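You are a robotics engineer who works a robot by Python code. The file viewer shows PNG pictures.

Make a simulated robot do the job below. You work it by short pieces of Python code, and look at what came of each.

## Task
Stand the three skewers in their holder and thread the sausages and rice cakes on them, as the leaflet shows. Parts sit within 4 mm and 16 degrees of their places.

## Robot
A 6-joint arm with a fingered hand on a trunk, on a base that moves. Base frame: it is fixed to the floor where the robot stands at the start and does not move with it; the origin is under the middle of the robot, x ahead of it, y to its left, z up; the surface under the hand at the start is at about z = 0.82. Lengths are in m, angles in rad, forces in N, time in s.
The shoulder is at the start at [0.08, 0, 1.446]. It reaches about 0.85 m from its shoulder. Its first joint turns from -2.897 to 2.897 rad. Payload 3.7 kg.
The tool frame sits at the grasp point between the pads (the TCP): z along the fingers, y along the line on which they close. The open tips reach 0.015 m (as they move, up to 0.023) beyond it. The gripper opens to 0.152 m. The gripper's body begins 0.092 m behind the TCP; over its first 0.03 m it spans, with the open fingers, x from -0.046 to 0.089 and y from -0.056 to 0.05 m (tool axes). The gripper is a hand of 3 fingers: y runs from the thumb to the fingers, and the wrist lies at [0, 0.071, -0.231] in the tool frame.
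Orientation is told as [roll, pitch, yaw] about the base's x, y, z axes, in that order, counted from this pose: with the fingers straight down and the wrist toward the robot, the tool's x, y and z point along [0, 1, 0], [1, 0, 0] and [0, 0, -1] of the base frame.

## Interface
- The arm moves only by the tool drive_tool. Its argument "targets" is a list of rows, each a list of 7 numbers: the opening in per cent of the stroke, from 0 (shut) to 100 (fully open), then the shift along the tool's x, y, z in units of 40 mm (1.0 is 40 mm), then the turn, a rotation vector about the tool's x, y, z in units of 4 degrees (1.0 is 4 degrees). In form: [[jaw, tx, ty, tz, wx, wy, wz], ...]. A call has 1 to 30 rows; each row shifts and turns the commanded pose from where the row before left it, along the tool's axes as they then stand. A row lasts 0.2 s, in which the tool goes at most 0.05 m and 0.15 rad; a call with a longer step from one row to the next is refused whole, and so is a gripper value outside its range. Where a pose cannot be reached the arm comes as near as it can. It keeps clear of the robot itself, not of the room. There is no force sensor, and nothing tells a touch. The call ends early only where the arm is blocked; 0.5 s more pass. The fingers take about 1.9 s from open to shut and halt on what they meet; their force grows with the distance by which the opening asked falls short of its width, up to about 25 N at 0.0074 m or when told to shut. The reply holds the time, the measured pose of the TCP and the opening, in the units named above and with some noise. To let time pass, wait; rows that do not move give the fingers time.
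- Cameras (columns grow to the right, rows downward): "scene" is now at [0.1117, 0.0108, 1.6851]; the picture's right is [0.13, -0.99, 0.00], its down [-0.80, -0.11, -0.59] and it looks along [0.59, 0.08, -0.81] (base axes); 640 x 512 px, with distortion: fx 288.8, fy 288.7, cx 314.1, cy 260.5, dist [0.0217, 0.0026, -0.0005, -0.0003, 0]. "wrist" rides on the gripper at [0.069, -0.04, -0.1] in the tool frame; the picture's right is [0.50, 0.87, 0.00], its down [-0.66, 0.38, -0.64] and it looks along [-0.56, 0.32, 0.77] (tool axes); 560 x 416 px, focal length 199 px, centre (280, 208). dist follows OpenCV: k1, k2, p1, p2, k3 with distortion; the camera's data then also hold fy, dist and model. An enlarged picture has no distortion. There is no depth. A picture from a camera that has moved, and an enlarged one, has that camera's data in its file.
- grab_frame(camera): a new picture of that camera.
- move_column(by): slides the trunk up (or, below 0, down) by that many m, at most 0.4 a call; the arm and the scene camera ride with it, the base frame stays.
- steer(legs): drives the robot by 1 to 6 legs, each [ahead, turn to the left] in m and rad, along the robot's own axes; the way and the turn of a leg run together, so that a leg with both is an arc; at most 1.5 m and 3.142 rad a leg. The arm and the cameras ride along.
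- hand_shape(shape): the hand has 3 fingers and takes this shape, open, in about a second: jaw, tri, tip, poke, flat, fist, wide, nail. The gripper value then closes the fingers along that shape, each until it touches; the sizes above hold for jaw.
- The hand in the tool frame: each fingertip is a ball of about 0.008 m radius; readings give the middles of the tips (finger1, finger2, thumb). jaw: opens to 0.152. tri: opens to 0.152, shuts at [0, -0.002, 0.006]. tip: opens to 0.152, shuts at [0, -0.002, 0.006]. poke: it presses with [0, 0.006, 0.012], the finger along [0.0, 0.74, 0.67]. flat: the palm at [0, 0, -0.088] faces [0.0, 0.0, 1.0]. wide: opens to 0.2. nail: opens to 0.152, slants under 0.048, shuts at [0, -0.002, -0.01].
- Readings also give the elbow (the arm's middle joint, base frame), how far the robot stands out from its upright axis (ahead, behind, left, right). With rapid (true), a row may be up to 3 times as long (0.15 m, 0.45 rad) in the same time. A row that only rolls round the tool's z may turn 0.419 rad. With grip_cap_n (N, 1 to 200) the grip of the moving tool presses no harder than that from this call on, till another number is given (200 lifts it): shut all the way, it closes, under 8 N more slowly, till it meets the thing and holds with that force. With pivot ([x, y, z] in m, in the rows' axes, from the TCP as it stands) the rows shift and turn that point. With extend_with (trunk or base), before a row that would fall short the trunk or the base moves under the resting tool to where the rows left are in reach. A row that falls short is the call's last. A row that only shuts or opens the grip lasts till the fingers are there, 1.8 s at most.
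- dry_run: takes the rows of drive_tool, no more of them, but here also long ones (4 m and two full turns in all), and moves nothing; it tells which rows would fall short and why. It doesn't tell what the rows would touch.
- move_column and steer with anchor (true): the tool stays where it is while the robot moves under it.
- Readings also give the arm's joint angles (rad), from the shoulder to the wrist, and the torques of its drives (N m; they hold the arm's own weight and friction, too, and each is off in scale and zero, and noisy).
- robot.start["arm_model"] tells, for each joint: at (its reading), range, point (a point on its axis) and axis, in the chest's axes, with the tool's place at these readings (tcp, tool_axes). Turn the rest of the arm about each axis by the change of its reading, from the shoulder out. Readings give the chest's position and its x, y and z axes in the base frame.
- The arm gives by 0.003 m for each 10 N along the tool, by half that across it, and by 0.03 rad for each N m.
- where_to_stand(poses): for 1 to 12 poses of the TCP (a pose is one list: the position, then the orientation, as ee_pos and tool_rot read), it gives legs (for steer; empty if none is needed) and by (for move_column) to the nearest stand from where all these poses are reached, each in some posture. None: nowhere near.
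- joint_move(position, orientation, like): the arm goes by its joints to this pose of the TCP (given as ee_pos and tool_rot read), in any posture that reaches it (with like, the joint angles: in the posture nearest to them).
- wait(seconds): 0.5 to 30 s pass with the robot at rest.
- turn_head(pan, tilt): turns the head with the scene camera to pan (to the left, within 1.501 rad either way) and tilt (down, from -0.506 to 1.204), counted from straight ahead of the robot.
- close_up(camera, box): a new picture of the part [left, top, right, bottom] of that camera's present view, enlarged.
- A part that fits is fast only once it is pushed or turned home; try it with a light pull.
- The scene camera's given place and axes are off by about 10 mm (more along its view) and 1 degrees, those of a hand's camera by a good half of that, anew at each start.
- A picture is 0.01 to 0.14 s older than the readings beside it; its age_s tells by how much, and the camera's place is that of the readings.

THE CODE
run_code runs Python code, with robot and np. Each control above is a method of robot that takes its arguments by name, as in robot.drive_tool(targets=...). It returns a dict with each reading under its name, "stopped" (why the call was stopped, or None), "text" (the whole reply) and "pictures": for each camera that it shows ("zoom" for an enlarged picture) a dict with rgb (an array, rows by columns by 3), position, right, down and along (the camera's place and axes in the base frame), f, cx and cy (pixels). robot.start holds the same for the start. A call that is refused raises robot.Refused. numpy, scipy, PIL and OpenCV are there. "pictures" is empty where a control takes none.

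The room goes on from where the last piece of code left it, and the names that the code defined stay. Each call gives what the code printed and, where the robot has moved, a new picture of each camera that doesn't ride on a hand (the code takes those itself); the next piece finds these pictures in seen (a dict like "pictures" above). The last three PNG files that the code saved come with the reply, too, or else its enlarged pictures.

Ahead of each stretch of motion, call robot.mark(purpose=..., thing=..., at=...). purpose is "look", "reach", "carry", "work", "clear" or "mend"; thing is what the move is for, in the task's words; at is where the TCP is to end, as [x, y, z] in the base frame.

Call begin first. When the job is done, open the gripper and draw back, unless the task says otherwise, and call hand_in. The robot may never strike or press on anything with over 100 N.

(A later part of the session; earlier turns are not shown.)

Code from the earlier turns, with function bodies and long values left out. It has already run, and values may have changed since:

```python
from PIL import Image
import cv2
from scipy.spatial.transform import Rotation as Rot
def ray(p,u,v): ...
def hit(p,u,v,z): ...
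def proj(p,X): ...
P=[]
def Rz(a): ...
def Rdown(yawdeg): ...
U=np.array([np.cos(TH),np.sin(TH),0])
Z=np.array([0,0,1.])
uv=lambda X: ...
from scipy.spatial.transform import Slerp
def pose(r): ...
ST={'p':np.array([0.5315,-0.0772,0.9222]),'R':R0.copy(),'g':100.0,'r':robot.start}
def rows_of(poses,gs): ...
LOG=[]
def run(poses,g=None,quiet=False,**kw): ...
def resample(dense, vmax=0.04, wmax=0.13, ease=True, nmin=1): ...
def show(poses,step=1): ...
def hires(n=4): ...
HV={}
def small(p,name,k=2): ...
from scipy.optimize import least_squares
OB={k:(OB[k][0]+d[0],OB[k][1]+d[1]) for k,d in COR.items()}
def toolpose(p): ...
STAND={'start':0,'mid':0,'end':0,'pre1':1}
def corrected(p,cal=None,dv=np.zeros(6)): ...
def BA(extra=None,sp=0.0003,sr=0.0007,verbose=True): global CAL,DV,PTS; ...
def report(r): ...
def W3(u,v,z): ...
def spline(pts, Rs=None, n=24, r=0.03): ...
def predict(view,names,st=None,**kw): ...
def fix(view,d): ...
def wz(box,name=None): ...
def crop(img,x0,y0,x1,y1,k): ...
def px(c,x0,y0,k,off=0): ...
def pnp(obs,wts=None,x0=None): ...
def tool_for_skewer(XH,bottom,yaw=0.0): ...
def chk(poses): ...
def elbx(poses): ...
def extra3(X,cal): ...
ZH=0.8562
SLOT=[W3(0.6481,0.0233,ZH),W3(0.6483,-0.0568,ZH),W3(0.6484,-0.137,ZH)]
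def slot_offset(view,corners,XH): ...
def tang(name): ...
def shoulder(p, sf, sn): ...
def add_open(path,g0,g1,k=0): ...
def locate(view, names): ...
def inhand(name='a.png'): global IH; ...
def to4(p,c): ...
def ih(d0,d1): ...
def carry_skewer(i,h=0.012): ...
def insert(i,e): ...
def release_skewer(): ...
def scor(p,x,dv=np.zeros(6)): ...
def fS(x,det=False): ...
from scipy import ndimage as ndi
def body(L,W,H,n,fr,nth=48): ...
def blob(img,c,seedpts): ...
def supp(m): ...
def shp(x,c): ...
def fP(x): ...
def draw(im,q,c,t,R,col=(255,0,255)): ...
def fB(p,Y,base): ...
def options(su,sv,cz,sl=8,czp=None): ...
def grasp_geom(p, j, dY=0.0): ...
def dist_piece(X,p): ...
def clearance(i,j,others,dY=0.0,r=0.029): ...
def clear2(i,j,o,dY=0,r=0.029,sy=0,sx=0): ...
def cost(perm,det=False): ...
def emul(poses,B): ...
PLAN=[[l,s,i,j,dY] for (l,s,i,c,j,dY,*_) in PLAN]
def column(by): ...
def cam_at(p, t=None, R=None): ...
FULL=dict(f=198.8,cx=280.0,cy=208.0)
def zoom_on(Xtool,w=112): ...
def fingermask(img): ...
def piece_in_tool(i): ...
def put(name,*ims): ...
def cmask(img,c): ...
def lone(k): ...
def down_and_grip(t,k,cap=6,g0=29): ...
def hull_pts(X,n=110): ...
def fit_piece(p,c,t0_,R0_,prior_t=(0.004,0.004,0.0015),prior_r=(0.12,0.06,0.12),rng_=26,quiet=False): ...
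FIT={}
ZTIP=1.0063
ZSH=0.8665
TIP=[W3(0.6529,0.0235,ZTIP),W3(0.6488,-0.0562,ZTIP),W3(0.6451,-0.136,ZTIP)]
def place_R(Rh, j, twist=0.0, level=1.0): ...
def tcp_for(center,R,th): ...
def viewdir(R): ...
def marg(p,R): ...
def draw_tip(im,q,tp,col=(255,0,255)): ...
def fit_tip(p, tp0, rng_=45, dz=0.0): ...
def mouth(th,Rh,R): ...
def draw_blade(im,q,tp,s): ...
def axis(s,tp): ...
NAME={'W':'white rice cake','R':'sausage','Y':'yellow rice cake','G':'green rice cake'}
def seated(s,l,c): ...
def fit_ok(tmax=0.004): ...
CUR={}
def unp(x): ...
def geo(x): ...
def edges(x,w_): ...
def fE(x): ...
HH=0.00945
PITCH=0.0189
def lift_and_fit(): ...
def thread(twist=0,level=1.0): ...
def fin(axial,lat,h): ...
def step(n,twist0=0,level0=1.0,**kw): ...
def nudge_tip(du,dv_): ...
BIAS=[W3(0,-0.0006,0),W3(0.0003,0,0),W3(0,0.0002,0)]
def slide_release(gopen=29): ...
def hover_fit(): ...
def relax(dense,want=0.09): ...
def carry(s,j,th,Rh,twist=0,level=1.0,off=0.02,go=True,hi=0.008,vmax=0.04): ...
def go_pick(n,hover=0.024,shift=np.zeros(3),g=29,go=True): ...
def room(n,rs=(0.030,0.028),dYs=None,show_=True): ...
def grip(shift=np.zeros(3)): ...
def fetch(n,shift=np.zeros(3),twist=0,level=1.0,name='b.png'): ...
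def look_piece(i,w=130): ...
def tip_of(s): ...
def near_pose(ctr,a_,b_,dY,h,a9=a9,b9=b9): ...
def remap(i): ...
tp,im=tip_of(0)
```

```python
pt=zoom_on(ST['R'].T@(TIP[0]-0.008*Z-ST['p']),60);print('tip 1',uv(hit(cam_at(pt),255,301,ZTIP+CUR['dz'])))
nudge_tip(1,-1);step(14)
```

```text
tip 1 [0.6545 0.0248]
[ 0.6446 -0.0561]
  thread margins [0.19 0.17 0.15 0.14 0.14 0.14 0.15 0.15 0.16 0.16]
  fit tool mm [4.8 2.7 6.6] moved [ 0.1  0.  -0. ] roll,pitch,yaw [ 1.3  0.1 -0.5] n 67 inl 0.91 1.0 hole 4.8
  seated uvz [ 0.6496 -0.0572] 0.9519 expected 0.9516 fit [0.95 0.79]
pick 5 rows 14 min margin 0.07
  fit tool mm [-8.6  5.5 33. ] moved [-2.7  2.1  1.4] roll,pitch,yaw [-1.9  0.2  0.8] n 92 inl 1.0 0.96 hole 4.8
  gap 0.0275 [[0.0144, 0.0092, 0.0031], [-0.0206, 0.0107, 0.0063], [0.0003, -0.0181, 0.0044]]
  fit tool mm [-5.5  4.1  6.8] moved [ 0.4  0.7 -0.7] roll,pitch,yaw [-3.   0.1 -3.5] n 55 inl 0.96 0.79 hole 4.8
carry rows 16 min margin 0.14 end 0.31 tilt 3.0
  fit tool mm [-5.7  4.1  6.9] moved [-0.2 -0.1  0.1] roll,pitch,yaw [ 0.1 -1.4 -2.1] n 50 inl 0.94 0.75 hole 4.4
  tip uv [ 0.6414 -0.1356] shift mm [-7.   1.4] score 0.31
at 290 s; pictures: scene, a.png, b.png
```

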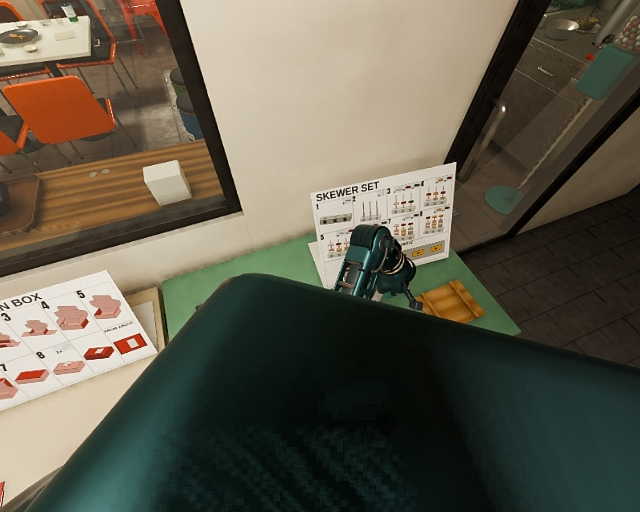

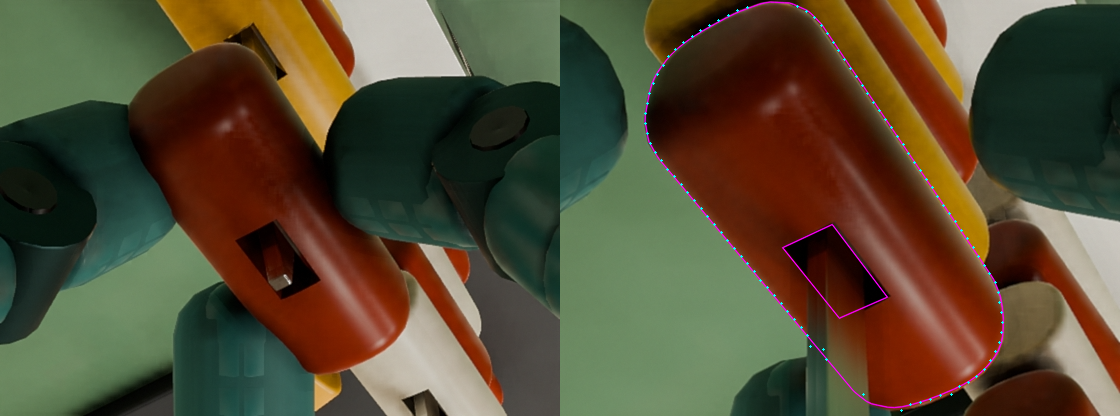

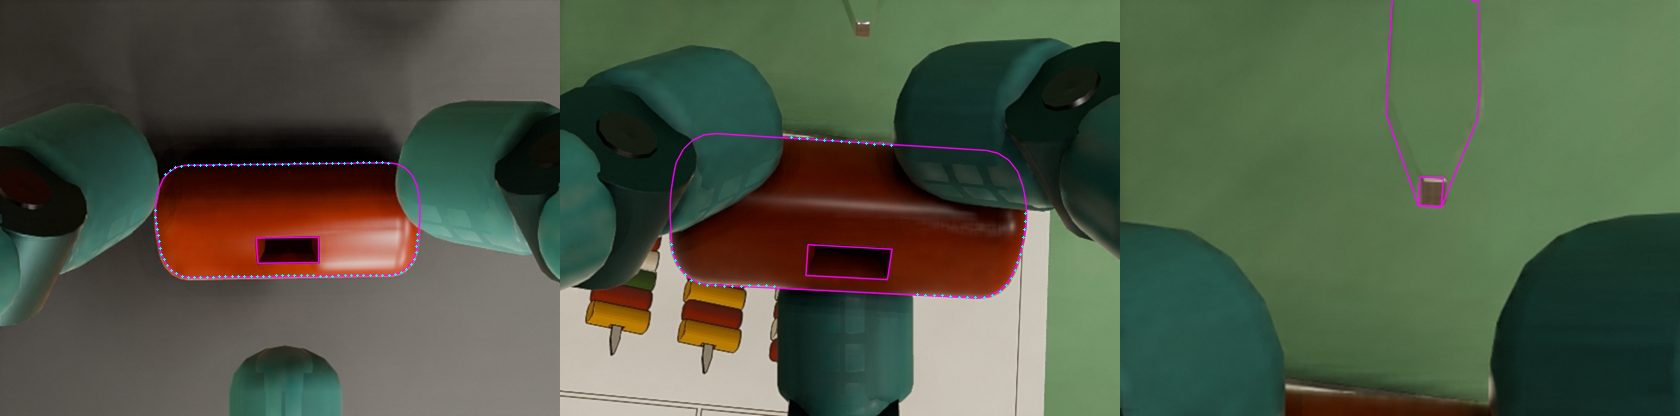

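```python
def slide():
    s,l,th,Rh,tp=CUR['s'],CUR['l'],CUR['th'],CUR['Rh'],CUR['tp'];R2=place_R(Rh,CUR['j'],0,CUR['level'])
    c0=ST['p']+ST['R']@th;zc=max(ZSH+HH+l*PITCH+0.0008+CUR['dz'],0.9275+(R2@th)[2]);c1_=np.r_[(SLOT[s]+BIAS[s])[:2],zc];D=c0[2]-zc;sl=Slerp([0,1],Rot.from_matrix([ST['R'],R2]))
    n=int(np.ceil(D/0.018))+1;fr=0.5-0.5*np.cos(np.pi*(np.arange(1,n+1)+0.3)/(n+0.3));ps=[]
    for f_ in fr: R=sl(min(1,f_*2)).as_matrix();ps.append((c0+(c1_-c0)*f_-R@th,R))
    run(ps)
def tipview(s,w=70):
    pt=zoom_on(ST['R'].T@(np.r_[SLOT[s][:2],ZTIP-0.008]-ST['p']),w);im=np.ascontiguousarray(pt['rgb']).copy();q=cam_at(pt)
    for du in(-6,-3,0,3,6):
        c=proj(q,np.r_[SLOT[s][:2],ZTIP+CUR['dz']]+U*du/1000);cv2.circle(im,tuple(int(round(x)) for x in c),2,(255,0,255) if du else (0,255,255),-1);cv2.putText(im,str(du),(int(c[0])+30,int(c[1])+4),0,0.4,(255,255,0),1)
    return pt,im
im=thread()
if CUR['ok']:
    slide();pa_,ia=tipview(2)
    robot.mark(purpose='clear',thing='sausage',at=[*ST['p'][:2],1.04]);run([(ST['p'],ST['R'])],29)
    pb_,ib=tipview(2);ic=seated(2,4,'R');put('a.png',ia,ib,ic);TIP[2]=np.r_[SLOT[2][:2],ZTIP]
    w_=wz([0,0,560,416],'b.png')
else: put('a.png',im)
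```

```text
thread margins [0.31 0.32 0.32 0.32 0.33 0.34 0.36 0.38 0.4 ]
  fit tool mm [-5.8  4.1  7.2] moved [-0.1  0.1  0.3] roll,pitch,yaw [-0.1  1.   0.5] n 51 inl 0.92 0.68 hole 4.7
t 293.5 stop None uvz [ 0.6433 -0.138 ] 0.9581 err uvz mm [ 2.1  0.3 -0.3] rot err [-0.27  0.12 -0.05] gap 0.0276 chest 1.4778
  q [1.721, 0.374, 0.0, 1.401, -0.595, -1.48, -1.981] tips [[0.014, 0.009, 0.0053], [-0.0206, 0.0107, 0.0063], [0.0003, -0.0181, 0.0044]]
t 294.4 stop None uvz [ 0.643  -0.1378] 0.9581 err uvz mm [ 1.7  0.5 -0.3] rot err [-0.27  0.09 -0.05] gap 0.0439 chest 1.4778
  q [1.721, 0.374, 0.0, 1.403, -0.595, -1.48, -1.981] tips [[0.0273, 0.0152, 0.0068], [-0.0261, 0.0149, 0.0063], [-0.0002, -0.0317, 0.0056]]
  seated uvz [ 0.6441 -0.1365] 0.953 expected 0.9516 fit [0.97 0.86]
at 294 s; pictures: scene, a.png, b.png
```

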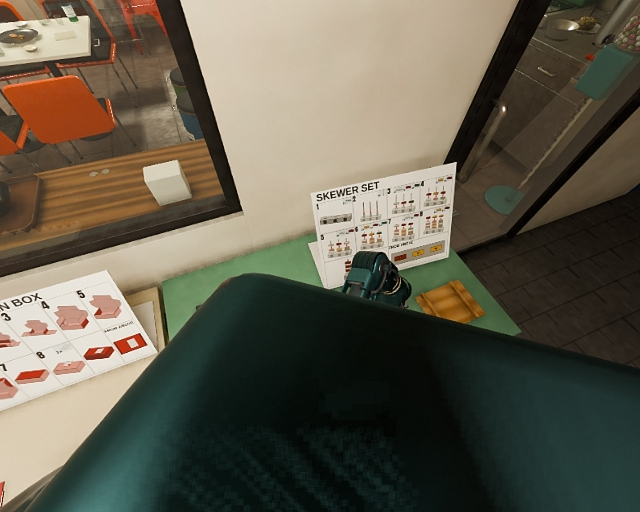

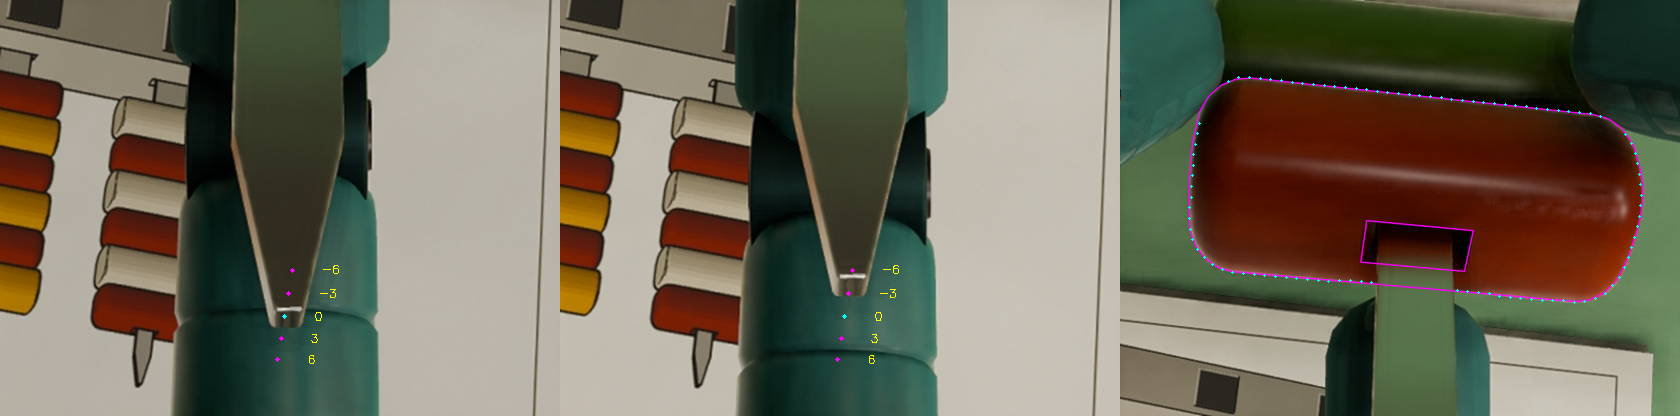

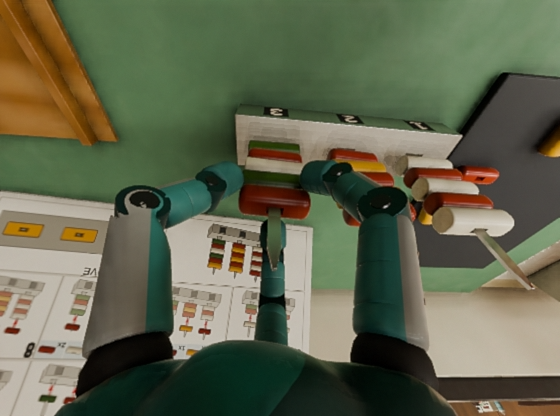

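```python
pc_,ic=tipview(2);print(pb_['age_s'],pc_['age_s'])
r=robot.wait(seconds=2.0);ST['r']=r;report(r);pd_,id_=tipview(2);put('a.png',ic,id_)
HV['w5']=hires();STAND['w5']=2
predict('w5',['hNR','hNL','l2TL','l2TR','l2BL','l2BR'])
```

```text
0.097 0.097
t 296.4 stop None uvz [ 0.643 -0.138] 0.9581 err uvz mm [ 1.8  0.4 -0.3] rot err [-0.27  0.09 -0.05] gap 0.0443 chest 1.4778
  q [1.721, 0.374, 0.0, 1.403, -0.595, -1.48, -1.981] tips [[0.0273, 0.0152, 0.0068], [-0.0261, 0.0149, 0.0063], [-0.0002, -0.0317, 0.0056]]
at 296 s; pictures: scene, a.png, o.png
```

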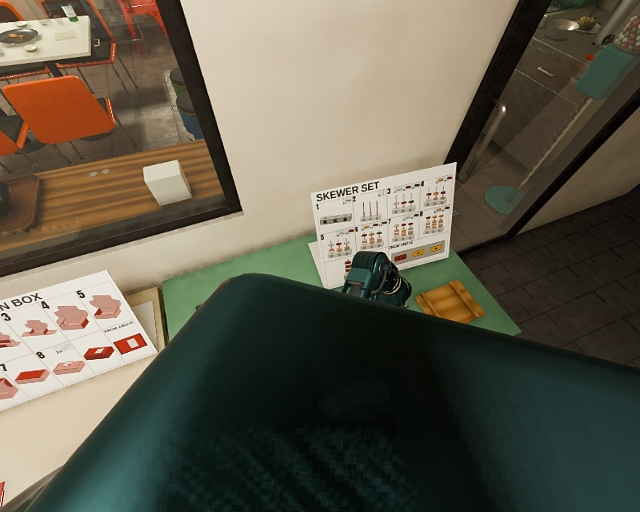

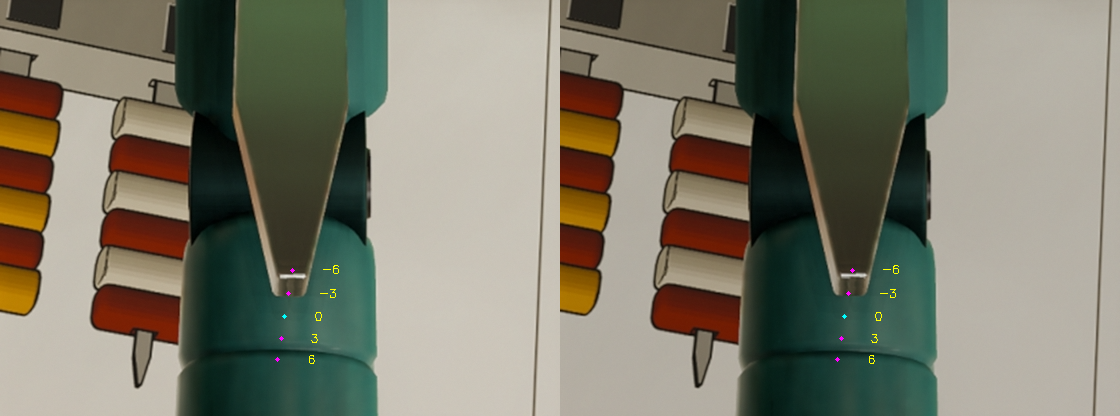

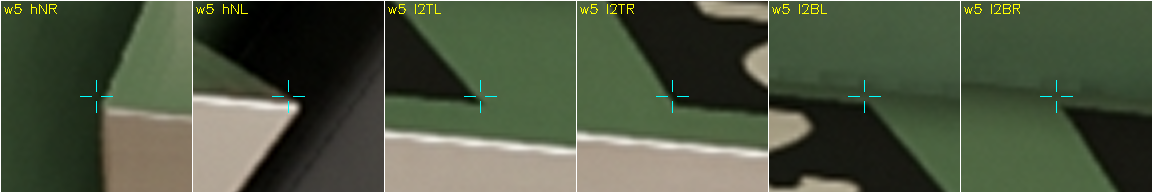

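```python
fix('w5',{'hNR':(8,12),'hNL':(11,9),'l2TL':(0,9),'l2TR':(1,9),'l2BL':(6,6),'l2BR':(2,8)})
def locate6(view,names,pr=(0.0015,0.0015,0.0008),rr=0.002):
    def f(x):
        q=corrected(HV[view],None,x);return np.r_[np.concatenate([proj(q,PTS[n])-OB[(view,n)] for n in names]),x[:3]/pr,x[3:]/rr]
    s=least_squares(f,np.zeros(6),x_scale=0.001);t,R=toolpose(HV[view]);t=t+s.x[:3];R=Rot.from_rotvec(s.x[3:]).as_matrix()@R;e=t-HV[view]['cmd'][0]
    print('shift',s.x*1000,'rms',np.sqrt(np.mean(s.fun**2)).round(2),'true-cmd uvz',np.r_[uv(e),e[2]]*1000);return t,R
tT,RT=locate6('w5',['hNR','hNL','l2TL','l2TR','l2BL','l2BR'])
print('tip3',(uv(hit(cam_at(pd_,tT,RT),291,285,ZTIP)-SLOT[2])*1000).round(1))
def where(s,l,c,tT,RT,w=100):
    X=np.r_[SLOT[s][:2],ZSH+HH+l*PITCH];t0_=RT.T@(X-tT);t,R,im=fit_piece(zoom_on(t0_,w),c,t0_,RT.T@Rz(np.radians(101.8)),(0.005,0.004,0.004),rng_=36,quiet=True)
    Xw=tT+RT@t;e=Xw-X;o=cam_at(FULL,tT,RT)['position'];X2=o+(Xw-o)*(X[2]-o[2])/(Xw[2]-o[2])
    print(s,l,'off uvz mm',(np.r_[uv(e),e[2]]*1000).round(1),'at nominal z',(uv(X2-X)*1000).round(1),'ang',np.degrees(Rot.from_matrix(RT@R@Rz(np.radians(101.8)).T).as_rotvec()).round(1),np.round(FIT['q'][:2],2));return im
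put('a.png',where(2,4,'R',tT,RT),where(0,4,'W',tT,RT,130))
small(HV['w5'],'b.png')
```

```text
shift [-0.4701 -0.259  -0.2611 -1.4396 -0.4549 -1.2388] rms 0.54 true-cmd uvz [ 1.307   0.2033 -0.5169]
tip3 [-4.4  0.4]
2 4 off uvz mm [-2.9  0.7  0.7] at nominal z [-2.4  0.7] ang [ 0.2 -1.9 -3. ] [0.93 0.79]
0 4 off uvz mm [ 3.8 -2.3  2.5] at nominal z [6.2 1.7] ang [-0.7  2.1 -0.1] [0.97 0.79]
at 296 s; pictures: a.png, b.png
```

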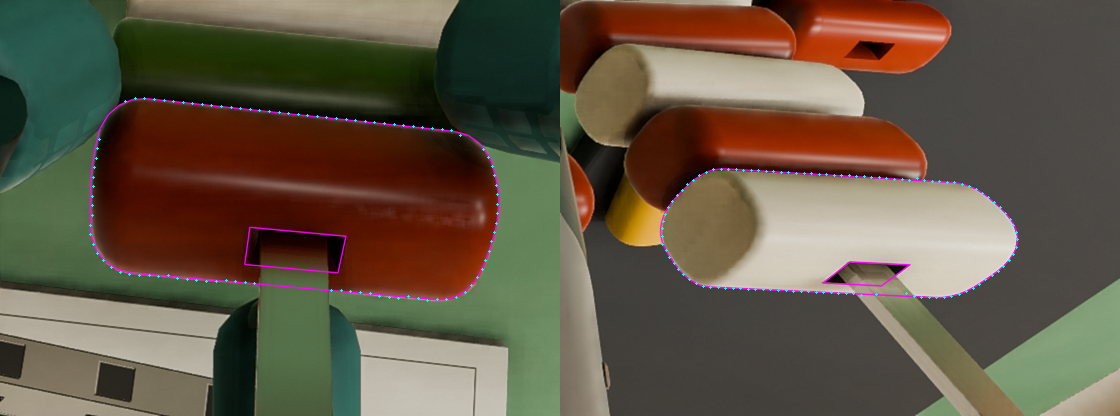

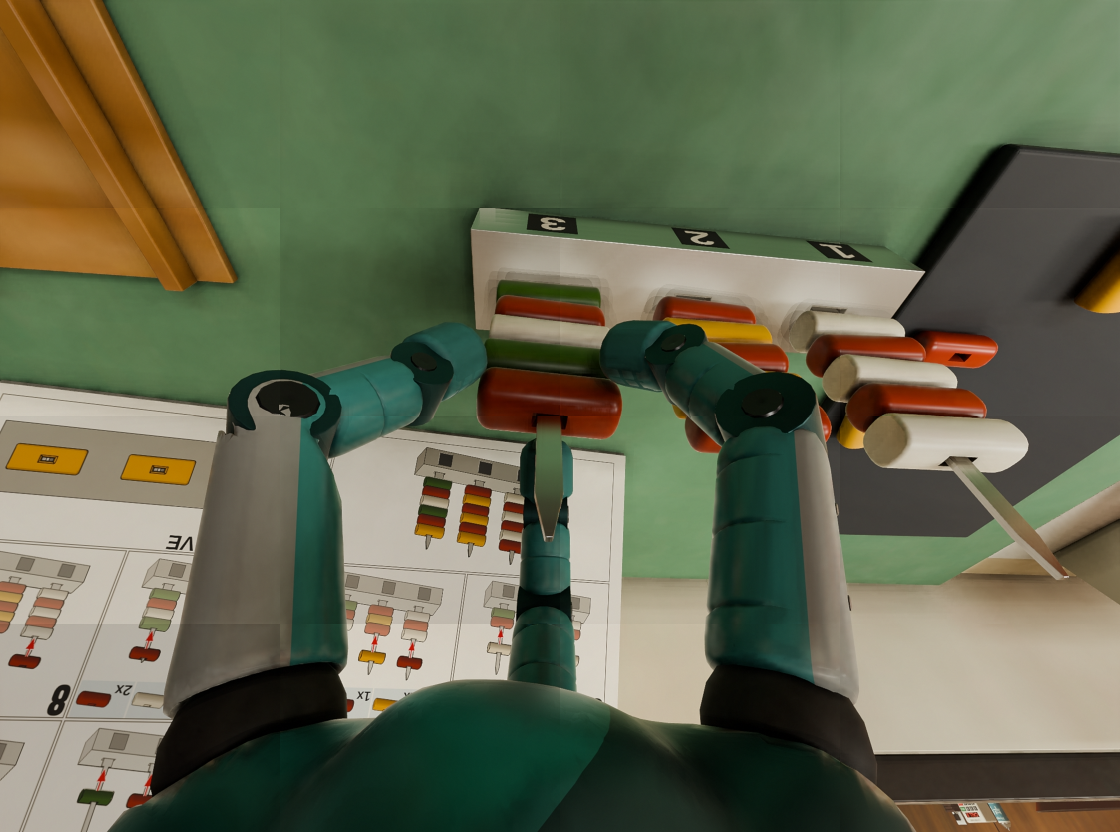

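```python
rm=room(15);fetch(15)
```

```text
(0.03, 0, np.float64(0.0), np.float64(0.0), {14: np.float64(3.6), 10: np.float64(11.0), 16: np.float64(49.8)})
(0.03, 0, np.float64(-0.001), np.float64(0.0), {14: np.float64(3.5), 10: np.float64(10.1), 16: np.float64(50.0)})
(0.03, 0, np.float64(-0.001), np.float64(0.002), {14: np.float64(3.5), 10: np.float64(10.6), 16: np.float64(51.9)})
pick 14 rows 13 min margin 0.25
  fit tool mm [ 5.5  4.1 32. ] moved [-0.4  0.7  0.4] roll,pitch,yaw [0.1 0.1 0.5] n 103 inl 0.99 0.86 hole 4.8
  gap 0.0283 [[0.0188, 0.0108, 0.0067], [-0.0153, 0.0095, 0.0031], [-0.0001, -0.0181, 0.0051]]
  fit tool mm [5.2 1.8 6.9] moved [-0.7 -1.6 -0.6] roll,pitch,yaw [-2.8 -0.8 -2.5] n 68 inl 0.99 0.86 hole 4.8
carry rows 6 min margin 0.32 end 0.32 tilt 2.9
  fit tool mm [5.1 1.8 6.9] moved [-0.1 -0.  -0. ] roll,pitch,yaw [1.1 0.9 0.1] n 70 inl 0.96 0.68 hole 4.8
  tip uv [0.655  0.0245] shift mm [6.9 1.2] score 0.39
at 305 s; pictures: scene, b.png
```

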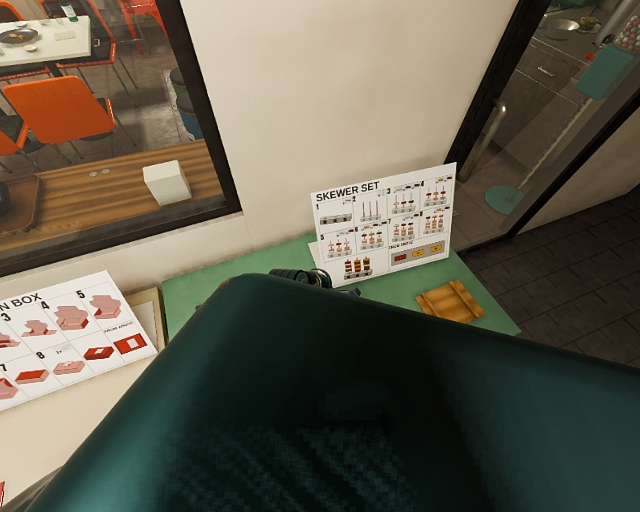

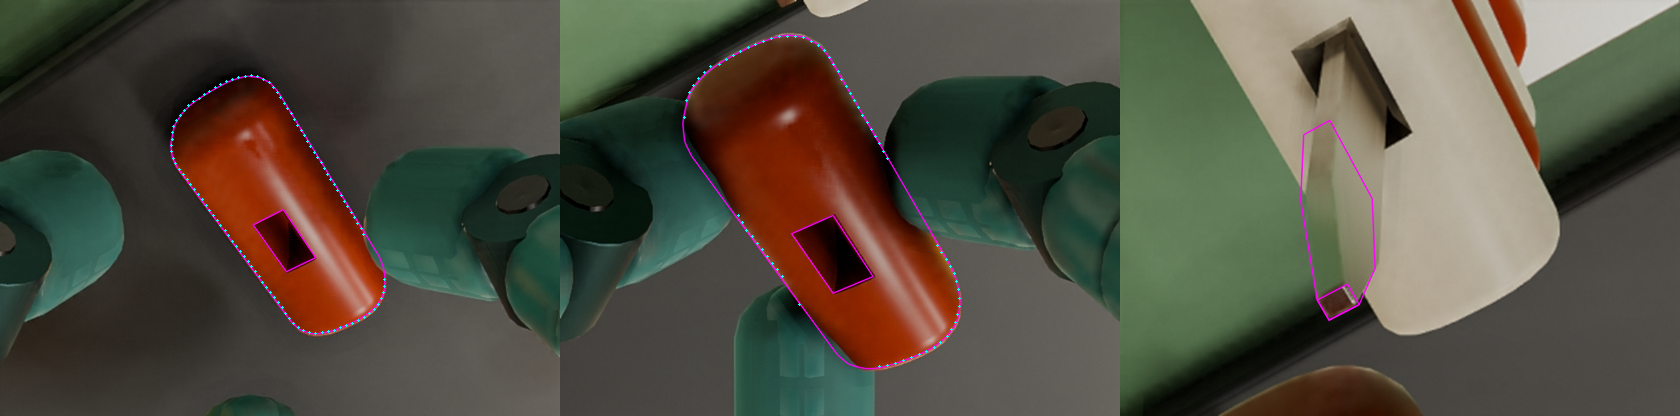

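```python
BIAS=[W3(0.0010,0,0),W3(0.0009,0,0),W3(-0.0012,0,0)]
HC=[PTS['hNL'],PTS['hNR'],W3(0.6762,-0.1763,ZH),W3(0.6752,0.0625,ZH)]
def holder_pose(name=None):
    # true tool pose from the holder's top edges in an enlarged wrist view
    p=hires(3) if False else hires();t0_,R0_=toolpose(p);t0_=0.5*(t0_+ST['p']);R0_=Slerp([0,1],Rot.from_matrix([R0_,ST['R']]))(0.25).as_matrix()
    img=p['rgb'];g=cv2.GaussianBlur(img.astype(np.float32),(0,0),0.8);hsv=cv2.cvtColor(img,cv2.COLOR_RGB2HSV_FULL).astype(float)
    smp=lambda A,Pp:np.stack([ndi.map_coordinates(A[...,ch],[Pp[...,1],Pp[...,0]],order=1,mode='nearest') for ch in range(3)],-1)
    cam=lambda x:cam_at(p,t0_+x[:3],Rot.from_rotvec(x[3:]).as_matrix()@R0_);x=np.zeros(6);ctr=np.mean(HC,0)
    for w_ in(12,5):
        q=cam(x);obs=[]
        for e in range(4):
            A,B=HC[e],HC[(e+1)%4];n=int(np.linalg.norm(B-A)/0.004)
            for a_ in np.linspace(0.03,0.97,n):
                X=A+(B-A)*a_
                if (X-q['position'])@q['along']<0.05: continue
                c=proj(q,X);d=proj(q,X+(B-A)*0.002)-c;nn=np.array([d[1],-d[0]])/np.linalg.norm(d);nn*=np.sign(nn@(c-proj(q,X+(ctr-X)*0.01)))
                if c.min()<20 or c[0]>2220 or c[1]>1644: continue
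                offs=np.arange(-w_,w_+.1,0.5);PP=c+offs[:,None]*nn;gi,go=smp(g,PP-1.2*nn),smp(g,PP+1.2*nn);sc=(gi-go)[:,[0,2]].sum(1);o=sc.argmax();pt=PP[o]
                hi_,ho_=smp(hsv,(pt-5*nn)[None])[0],smp(hsv,(pt+5*nn)[None])[0]
                if sc[o]>25 and hi_[0]<32 and hi_[1]<70 and 48<ho_[0]<88 and ho_[1]>45: obs.append((e,pt))
        def f(x):
            q=cam(x);r_=[]
            for e,pt in obs:
                o,d=ray(q,*pt);A,B=HC[e],HC[(e+1)%4];n=np.cross(A-o,B-o);r_.append(d@n/np.linalg.norm(n)*q['f']*0.5)
            return np.r_[r_,x[:3]/[0.0012,0.0012,0.0006],x[3:]/0.0012]
        s=least_squares(f,x,x_scale=0.001,loss='cauchy');x=s.x
    t=t0_+x[:3];e=t-ST['p'];print('  holder fit: pts',[sum(o[0]==e_ for o in obs) for e_ in range(4)],'med',np.median(np.abs(s.fun[:-6])).round(2),'true-cmd uvz',(np.r_[uv(e),e[2]]*1000).round(1),'rot',np.degrees(x[3:]).round(2))
    if name:
        im=img.copy()
        for e_,pt in obs: cv2.circle(im,tuple(int(v) for v in pt),4,(255,0,255),-1)
        Image.fromarray(cv2.resize(im[:1200,500:1800],None,fx=.5,fy=.5,interpolation=cv2.INTER_AREA)).save(name)
    return t,Rot.from_rotvec(x[3:]).as_matrix()@R0_
def tipgrid(s,tT,RT,w=56):
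    pt=zoom_on(RT.T@(np.r_[SLOT[s][:2],ZTIP-0.003]-tT),w);im=np.ascontiguousarray(pt['rgb']).copy();q=cam_at(pt,tT,RT)
    for du in(-6,-3,0,3,6):
        c=proj(q,np.r_[SLOT[s][:2],ZTIP]+U*du/1000);cv2.circle(im,tuple(int(round(x)) for x in c),2,(255,0,255) if du else (0,255,255),-1);cv2.putText(im,str(du),(int(c[0])+6,int(c[1])+22),0,0.4,(255,255,0),1)
    return q,im
im=thread()
if CUR['ok']:
    slide();tT,RT=holder_pose('b.png');q_,ia=tipgrid(0,tT,RT);put('a.png',ia,where(0,5,'R',tT,RT,112))
else: put('a.png',im)
```

```text
thread margins [0.31 0.29 0.27 0.26 0.27 0.27 0.28 0.28 0.29 0.3 ]
  fit tool mm [5.  1.9 6.5] moved [-0.1  0.1 -0.4] roll,pitch,yaw [ 1.8  1.  -0.2] n 71 inl 0.96 0.68 hole 4.8
t 308.7 stop None uvz [0.6552 0.0244] 0.9774 err uvz mm [ 0.7 -0.1  0.6] rot err [ 0.08  0.11 -0.11] gap 0.0301 chest 1.4779
  q [1.422, 0.009, 0.0, 1.974, -0.325, -1.382, -2.698] tips [[0.0188, 0.0108, 0.0067], [-0.0162, 0.009, 0.0045], [-0.0001, -0.0181, 0.0051]]
  holder fit: pts [27, 0, 2, 5] med 0.04 true-cmd uvz [ 1.3 -0.3  0.1] rot [ 0. -0. -0.]
0 5 off uvz mm [ 2.  -0.9  1.6] at nominal z [2.5 0.1] ang [-1.   2.2 -0.8] [0.89 0.75]
at 309 s; pictures: scene, b.png, a.png
```

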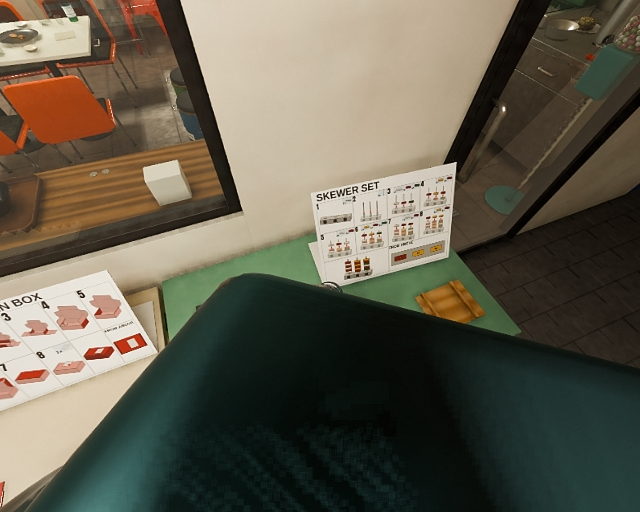

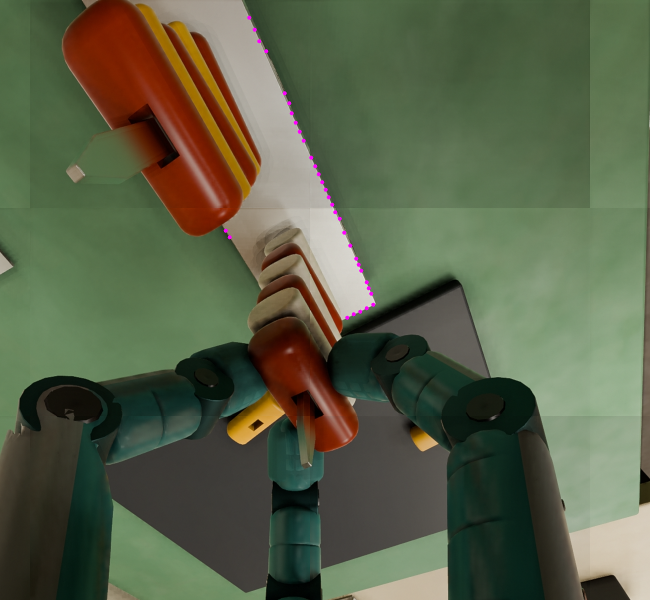

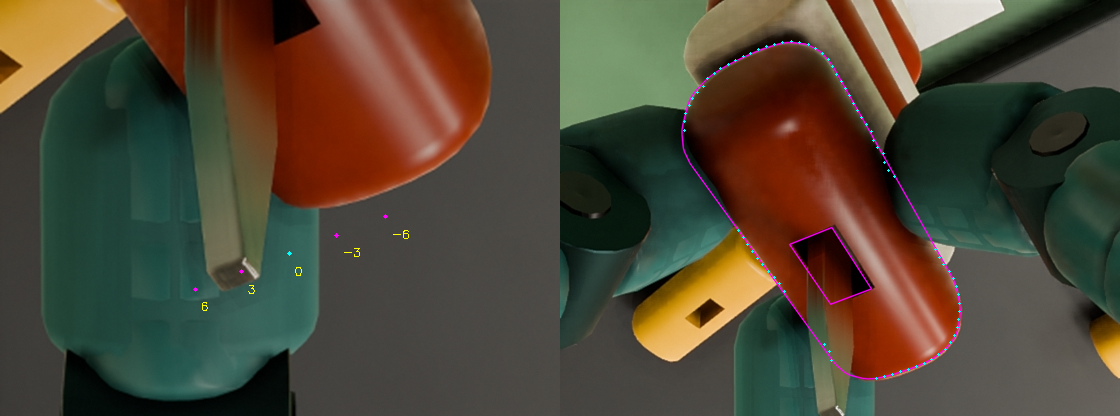

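```python
q2,ib=tipgrid(1,tT,RT);put('a.png',ib,where(1,4,'R',tT,RT,170));print('tip1',uv(hit(q_,236,273,ZTIP)-SLOT[0])*1000)
print('rot reading vs cmd, recent',[np.degrees(Rot.from_matrix(pose(r_)[1]@R_.T).as_rotvec()).round(2).tolist() for r_,p_,R_ in LOG[-6:]])
print(ST['r']['chest axes'])
```

```text
1 4 off uvz mm [ 2.3 -0.7 -0.2] at nominal z [ 2.3 -0.6] ang [-1.8  5.5  0.6] [0.94 0.57]
tip1 [ 3.3333 -0.0072]
rot reading vs cmd, recent [[-0.24, 0.1, -0.51], [-0.16, 0.01, 0.07], [-0.16, 0.01, 0.07], [0.16, 0.25, -0.14], [-0.04, 0.27, -0.07], [-0.04, 0.27, -0.07]]
[[0.4438, 0.8961, 0.0001], [-0.8961, 0.4438, -0.0001], [-0.0001, 0.0, 1.0]]
at 309 s; pictures: a.png
```

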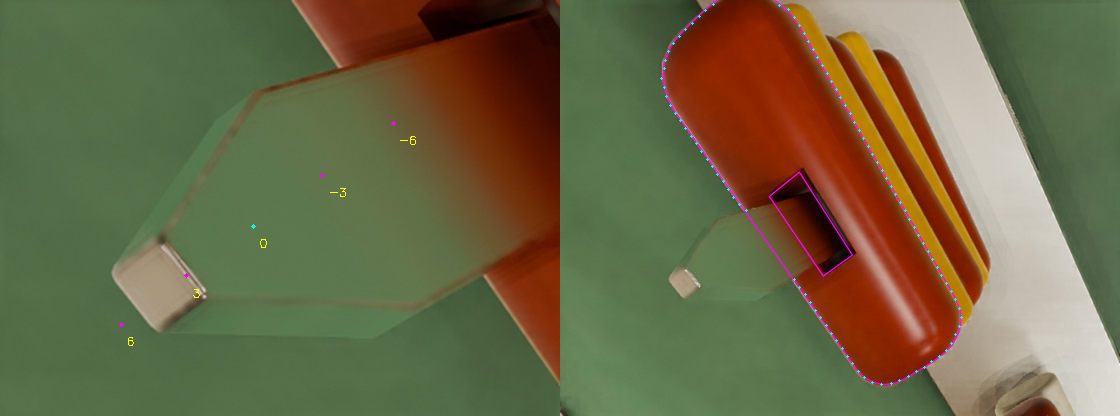

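```python
robot.mark(purpose='work',thing='skewer 1, set straight',at=(ST['p']-0.006*U).tolist())
p=ST['p'].copy();run([(p-U*d,ST['R']) for d in(0.002,0.0045,0.006)])
tT,RT=holder_pose();q_,ia=tipgrid(0,tT,RT);put('a.png',ia,where(0,5,'R',tT,RT,112))
```

```text
t 309.8 stop None uvz [0.6492 0.0243] 0.9777 err uvz mm [ 0.7 -0.2  0.9] rot err [-0.03  0.18 -0.04] gap 0.0299 chest 1.4778
  q [1.431, -0.009, 0.0, 1.993, -0.319, -1.381, -2.709] tips [[0.0188, 0.0108, 0.0067], [-0.0162, 0.009, 0.0045], [-0.0001, -0.0181, 0.0051]]
  holder fit: pts [23, 0, 5, 4] med 0.02 true-cmd uvz [1.8 0.1 0.3] rot [ 0. -0. -0.]
0 5 off uvz mm [-3.4 -0.6  1.6] at nominal z [-2.9  0.5] ang [-1.   1.1 -0.7] [0.88 0.68]
at 310 s; pictures: scene, a.png
```

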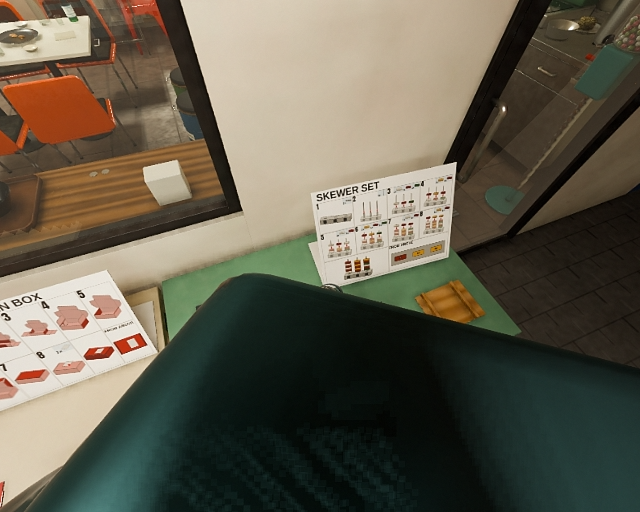

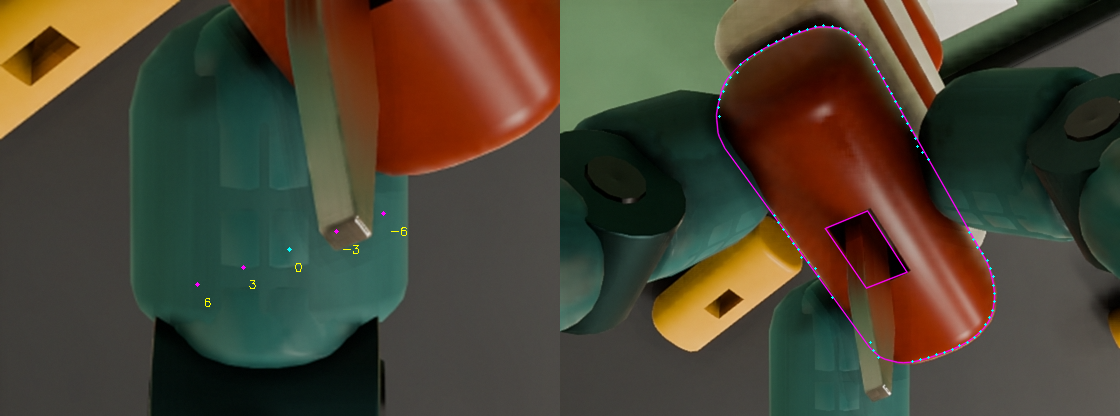

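```python
def soft_release(s,l,c,dmove=0.0):
    robot.mark(purpose='clear',thing=NAME[c],at=[*ST['p'][:2],1.04])
    p=ST['p']+dmove*U
    run([(p,ST['R'])]*3,[0,0,29],grip_cap_n=1.0,quiet=True)
    tT,RT=holder_pose();q_,ia=tipgrid(s,tT,RT);put('a.png',ia,where(s,l,c,tT,RT,112));return tT,RT
tT,RT=soft_release(0,5,'R',0.001)
```

```text
holder fit: pts [25, 0, 6, 4] med 0.2 true-cmd uvz [ 0.8 -0.3 -0.1] rot [ 0.    0.   -0.01]
0 5 off uvz mm [-4.1 -0.3  0.8] at nominal z [-3.8  0.3] ang [-0.2  1.3 -0.2] [0.83 0.61]
at 312 s; pictures: scene, a.png
```

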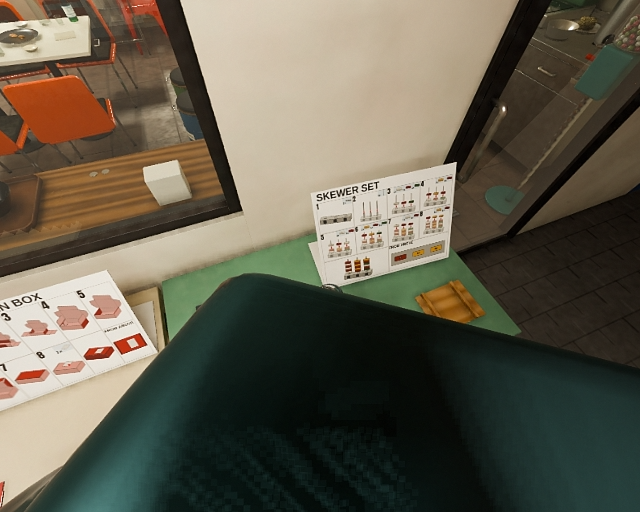

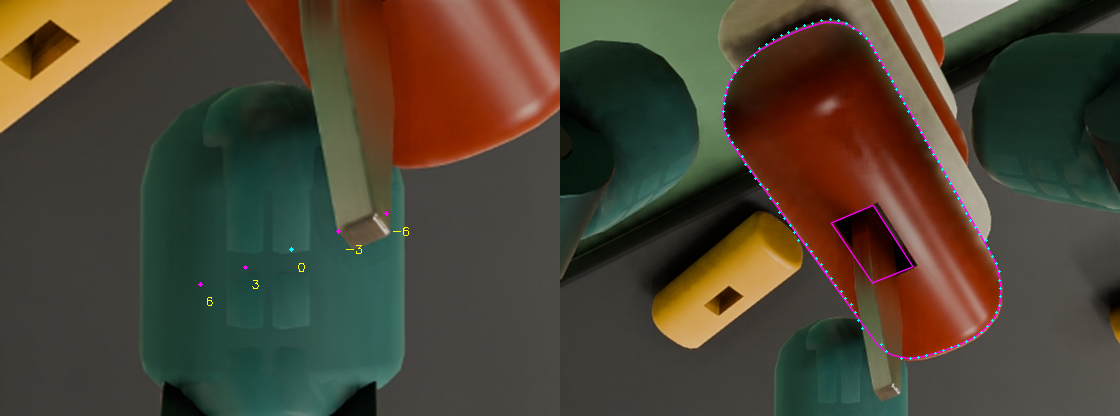

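```python
def piece_tool(s,l,c,tT,RT):
    X=np.r_[SLOT[s][:2],ZSH+HH+l*PITCH];t0_=RT.T@(X-tT);t,R,im=fit_piece(zoom_on(t0_,112),c,t0_,RT.T@Rz(np.radians(101.8)),(0.005,0.004,0.001),rng_=36,quiet=True);return t,R
t,R=piece_tool(0,5,'R',tT,RT);ft=np.array(ST['r']['fingertips']);nrm=RT.T@U
gaps=[abs((f-t)@nrm)-0.0185 for f in ft];print(t,[(f-t)@nrm for f in ft],gaps)
g0=abs((0.030*lone(0)+[0,0,0.0063]-t)@nrm)-0.0185;print(g0)
robot.mark(purpose='work',thing='skewer 1, set straight',at=(ST['p']+(g0+0.003)*U).tolist())
p=ST['p'].copy();run([(p+U*d,ST['R']) for d in(g0*0.7,g0+0.0005,g0+0.0013,g0+0.0021,g0+0.0027,g0+0.003)],29)
tT,RT=holder_pose();q_,ia=tipgrid(0,tT,RT);put('a.png',ia,where(0,5,'R',tT,RT,112))
```

```text
[0.0059 0.0022 0.0054] [np.float64(-0.023750956123085247), np.float64(0.019794049579668665), np.float64(0.022337617339568613)] [np.float64(0.005250956123085248), np.float64(0.0012940495796686657), np.float64(0.0038376173395686143)]
0.0052856198052498755
t 313.0 stop None uvz [0.6583 0.0261] 0.9788 err uvz mm [0.5 1.5 2. ] rot err [ 0.11  0.24 -0.07] gap 0.0441 chest 1.4778
  q [1.415, 0.016, 0.0, 1.967, -0.328, -1.382, -2.693] tips [[0.026, 0.0149, 0.0064], [-0.0257, 0.0149, 0.006], [-0.0002, -0.0297, 0.0062]]
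  holder fit: pts [26, 0, 4, 4] med 0.04 true-cmd uvz [1.2 0.2 0.6] rot [-0. -0. -0.]
0 5 off uvz mm [ 1.6 -0.1  0.7] at nominal z [1.8 0.3] ang [-0.5  3.2 -0.3] [0.8  0.68]
at 313 s; pictures: scene, a.png
```

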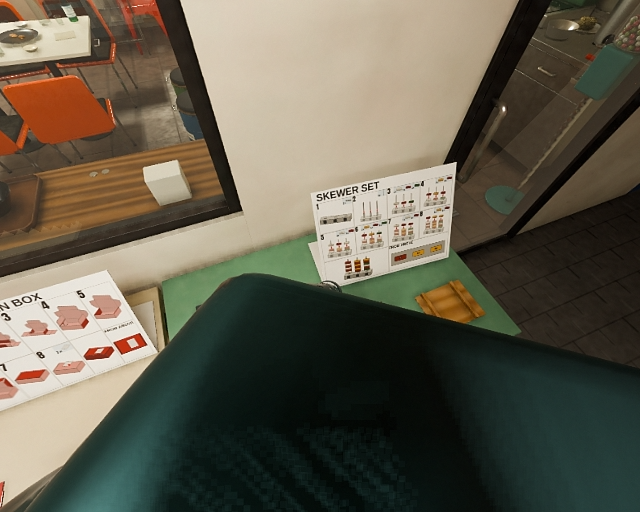

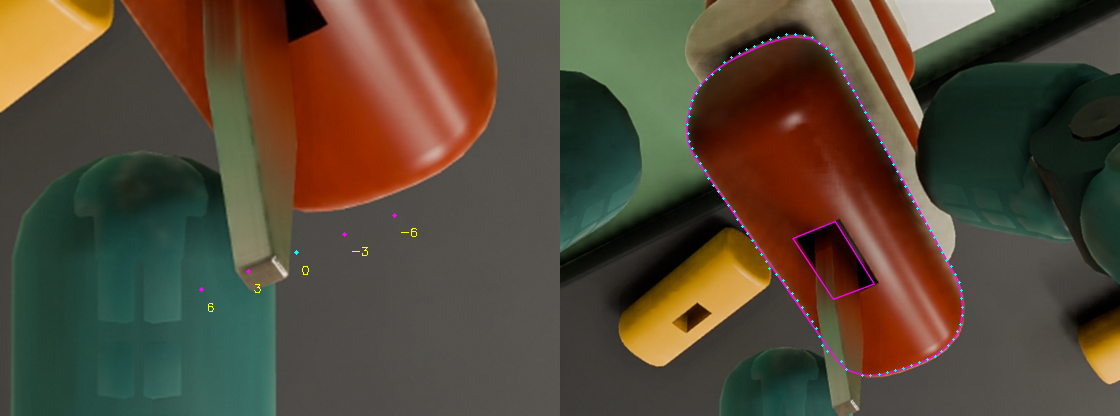

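```python
def go_pick(n,hover=0.024,shift=np.zeros(3),g=29,go=True):
    l,s,i,j,dY=PLAN[n];Y,G,F,k=grasp_geom(P[i],j,dY);RG=Rdown(Y);G=G+shift
    p0=ST['p'];u0,v0=uv(p0);ug,vg=uv(G);sl=Slerp([0,1],Rot.from_matrix([ST['R'],RG]));ang=(Rot.from_matrix(ST['R']).inv()*Rot.from_matrix(RG)).magnitude()
    f0=min(0.15,0.15/max(ang,0.01));um=u0+(ug-u0)*(0.085-v0)/(vg-v0)*0.7
    pts=[p0+0.025*Z,W3(u0,v0,1.045),W3(um,0.085,1.035),G+Z*(hover+0.045),G+Z*hover];fr=[0,f0,f0+(1-f0)*(0.3 if v0>0 else 0.5),1,1]
    path=resample(relax(spline(pts,[sl(x).as_matrix() for x in fr],r=0.022),0.06),vmax=0.035,wmax=0.13)
    ms=np.array([marg(*x) for x in path]+[marg(G,RG)]);print('pick',i,'rows',len(path),'min margin',ms.min().round(2))
    d=robot.dry_run(targets=rows_of(path+[(G,RG)],[g]*(len(path)+1)))['text'].split('\n')[0]
    if 'every row' not in d or not go: print(d);show(path,2);return None
    robot.mark(purpose='reach',thing=NAME[P[i]['c']],at=G.tolist())
    run(path,g,quiet=True);CUR.update(n=n,k=k,i=i,c=P[i]['c'],j=j,s=s,l=l,g=g)
    t,R,im=look_piece(i);CUR.update(t=t,R=R);return im
TIP[0]=np.r_[SLOT[0][:2],ZTIP];TIP[1]=TIP[1]+0.002*U
fetch(16)
```

```text
pick 10 rows 14 min margin 0.06
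  fit tool mm [ 7.4  2.9 33.2] moved [ 1.5 -0.5  1.6] roll,pitch,yaw [ 0.1  0.1 -0.1] n 99 inl 0.94 0.43 hole 4.3
at 317 s; pictures: scene, b.png
```

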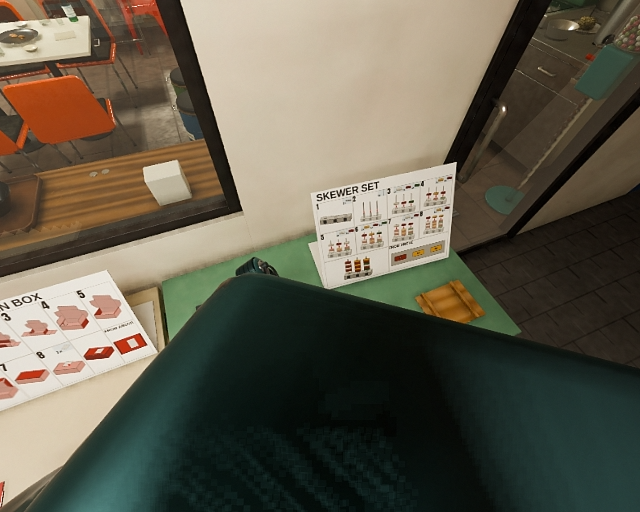

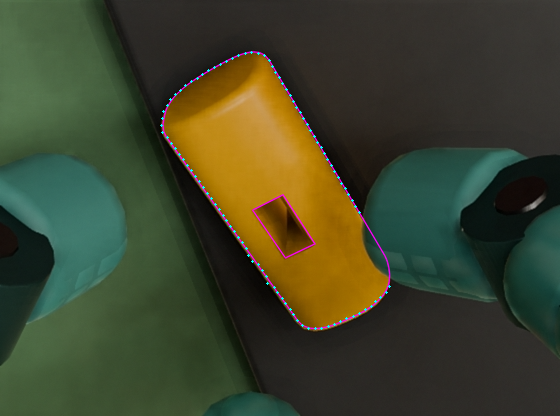

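```python
grip();imh=lift_and_fit()
if FIT['q'][0]>0.8 and carry(CUR['s'],CUR['j'],CUR['th'],CUR['Rh'],off=0.028): put('b.png',imh,*hover_fit())
else: put('b.png',imh)
```

```text
gap 0.0255 [[0.0199, 0.0125, 0.0067], [-0.0139, 0.0078, 0.0041], [0.0, -0.0171, 0.0047]]
  fit tool mm [6.  3.7 7.5] moved [0.1 0.3 0. ] roll,pitch,yaw [-5.3 -0.3 -1.7] n 73 inl 0.9 0.61 hole 4.4
carry rows 12 min margin 0.09 end 0.16 tilt 5.3
  fit tool mm [5.5 3.9 8.2] moved [-0.5  0.2  0.6] roll,pitch,yaw [ 4.  -0.6  0.8] n 77 inl 0.99 0.75 hole 4.8
  tip uv [ 0.6531 -0.0556] shift mm [2.8 1.2] score 0.54
at 323 s; pictures: scene, b.png
```

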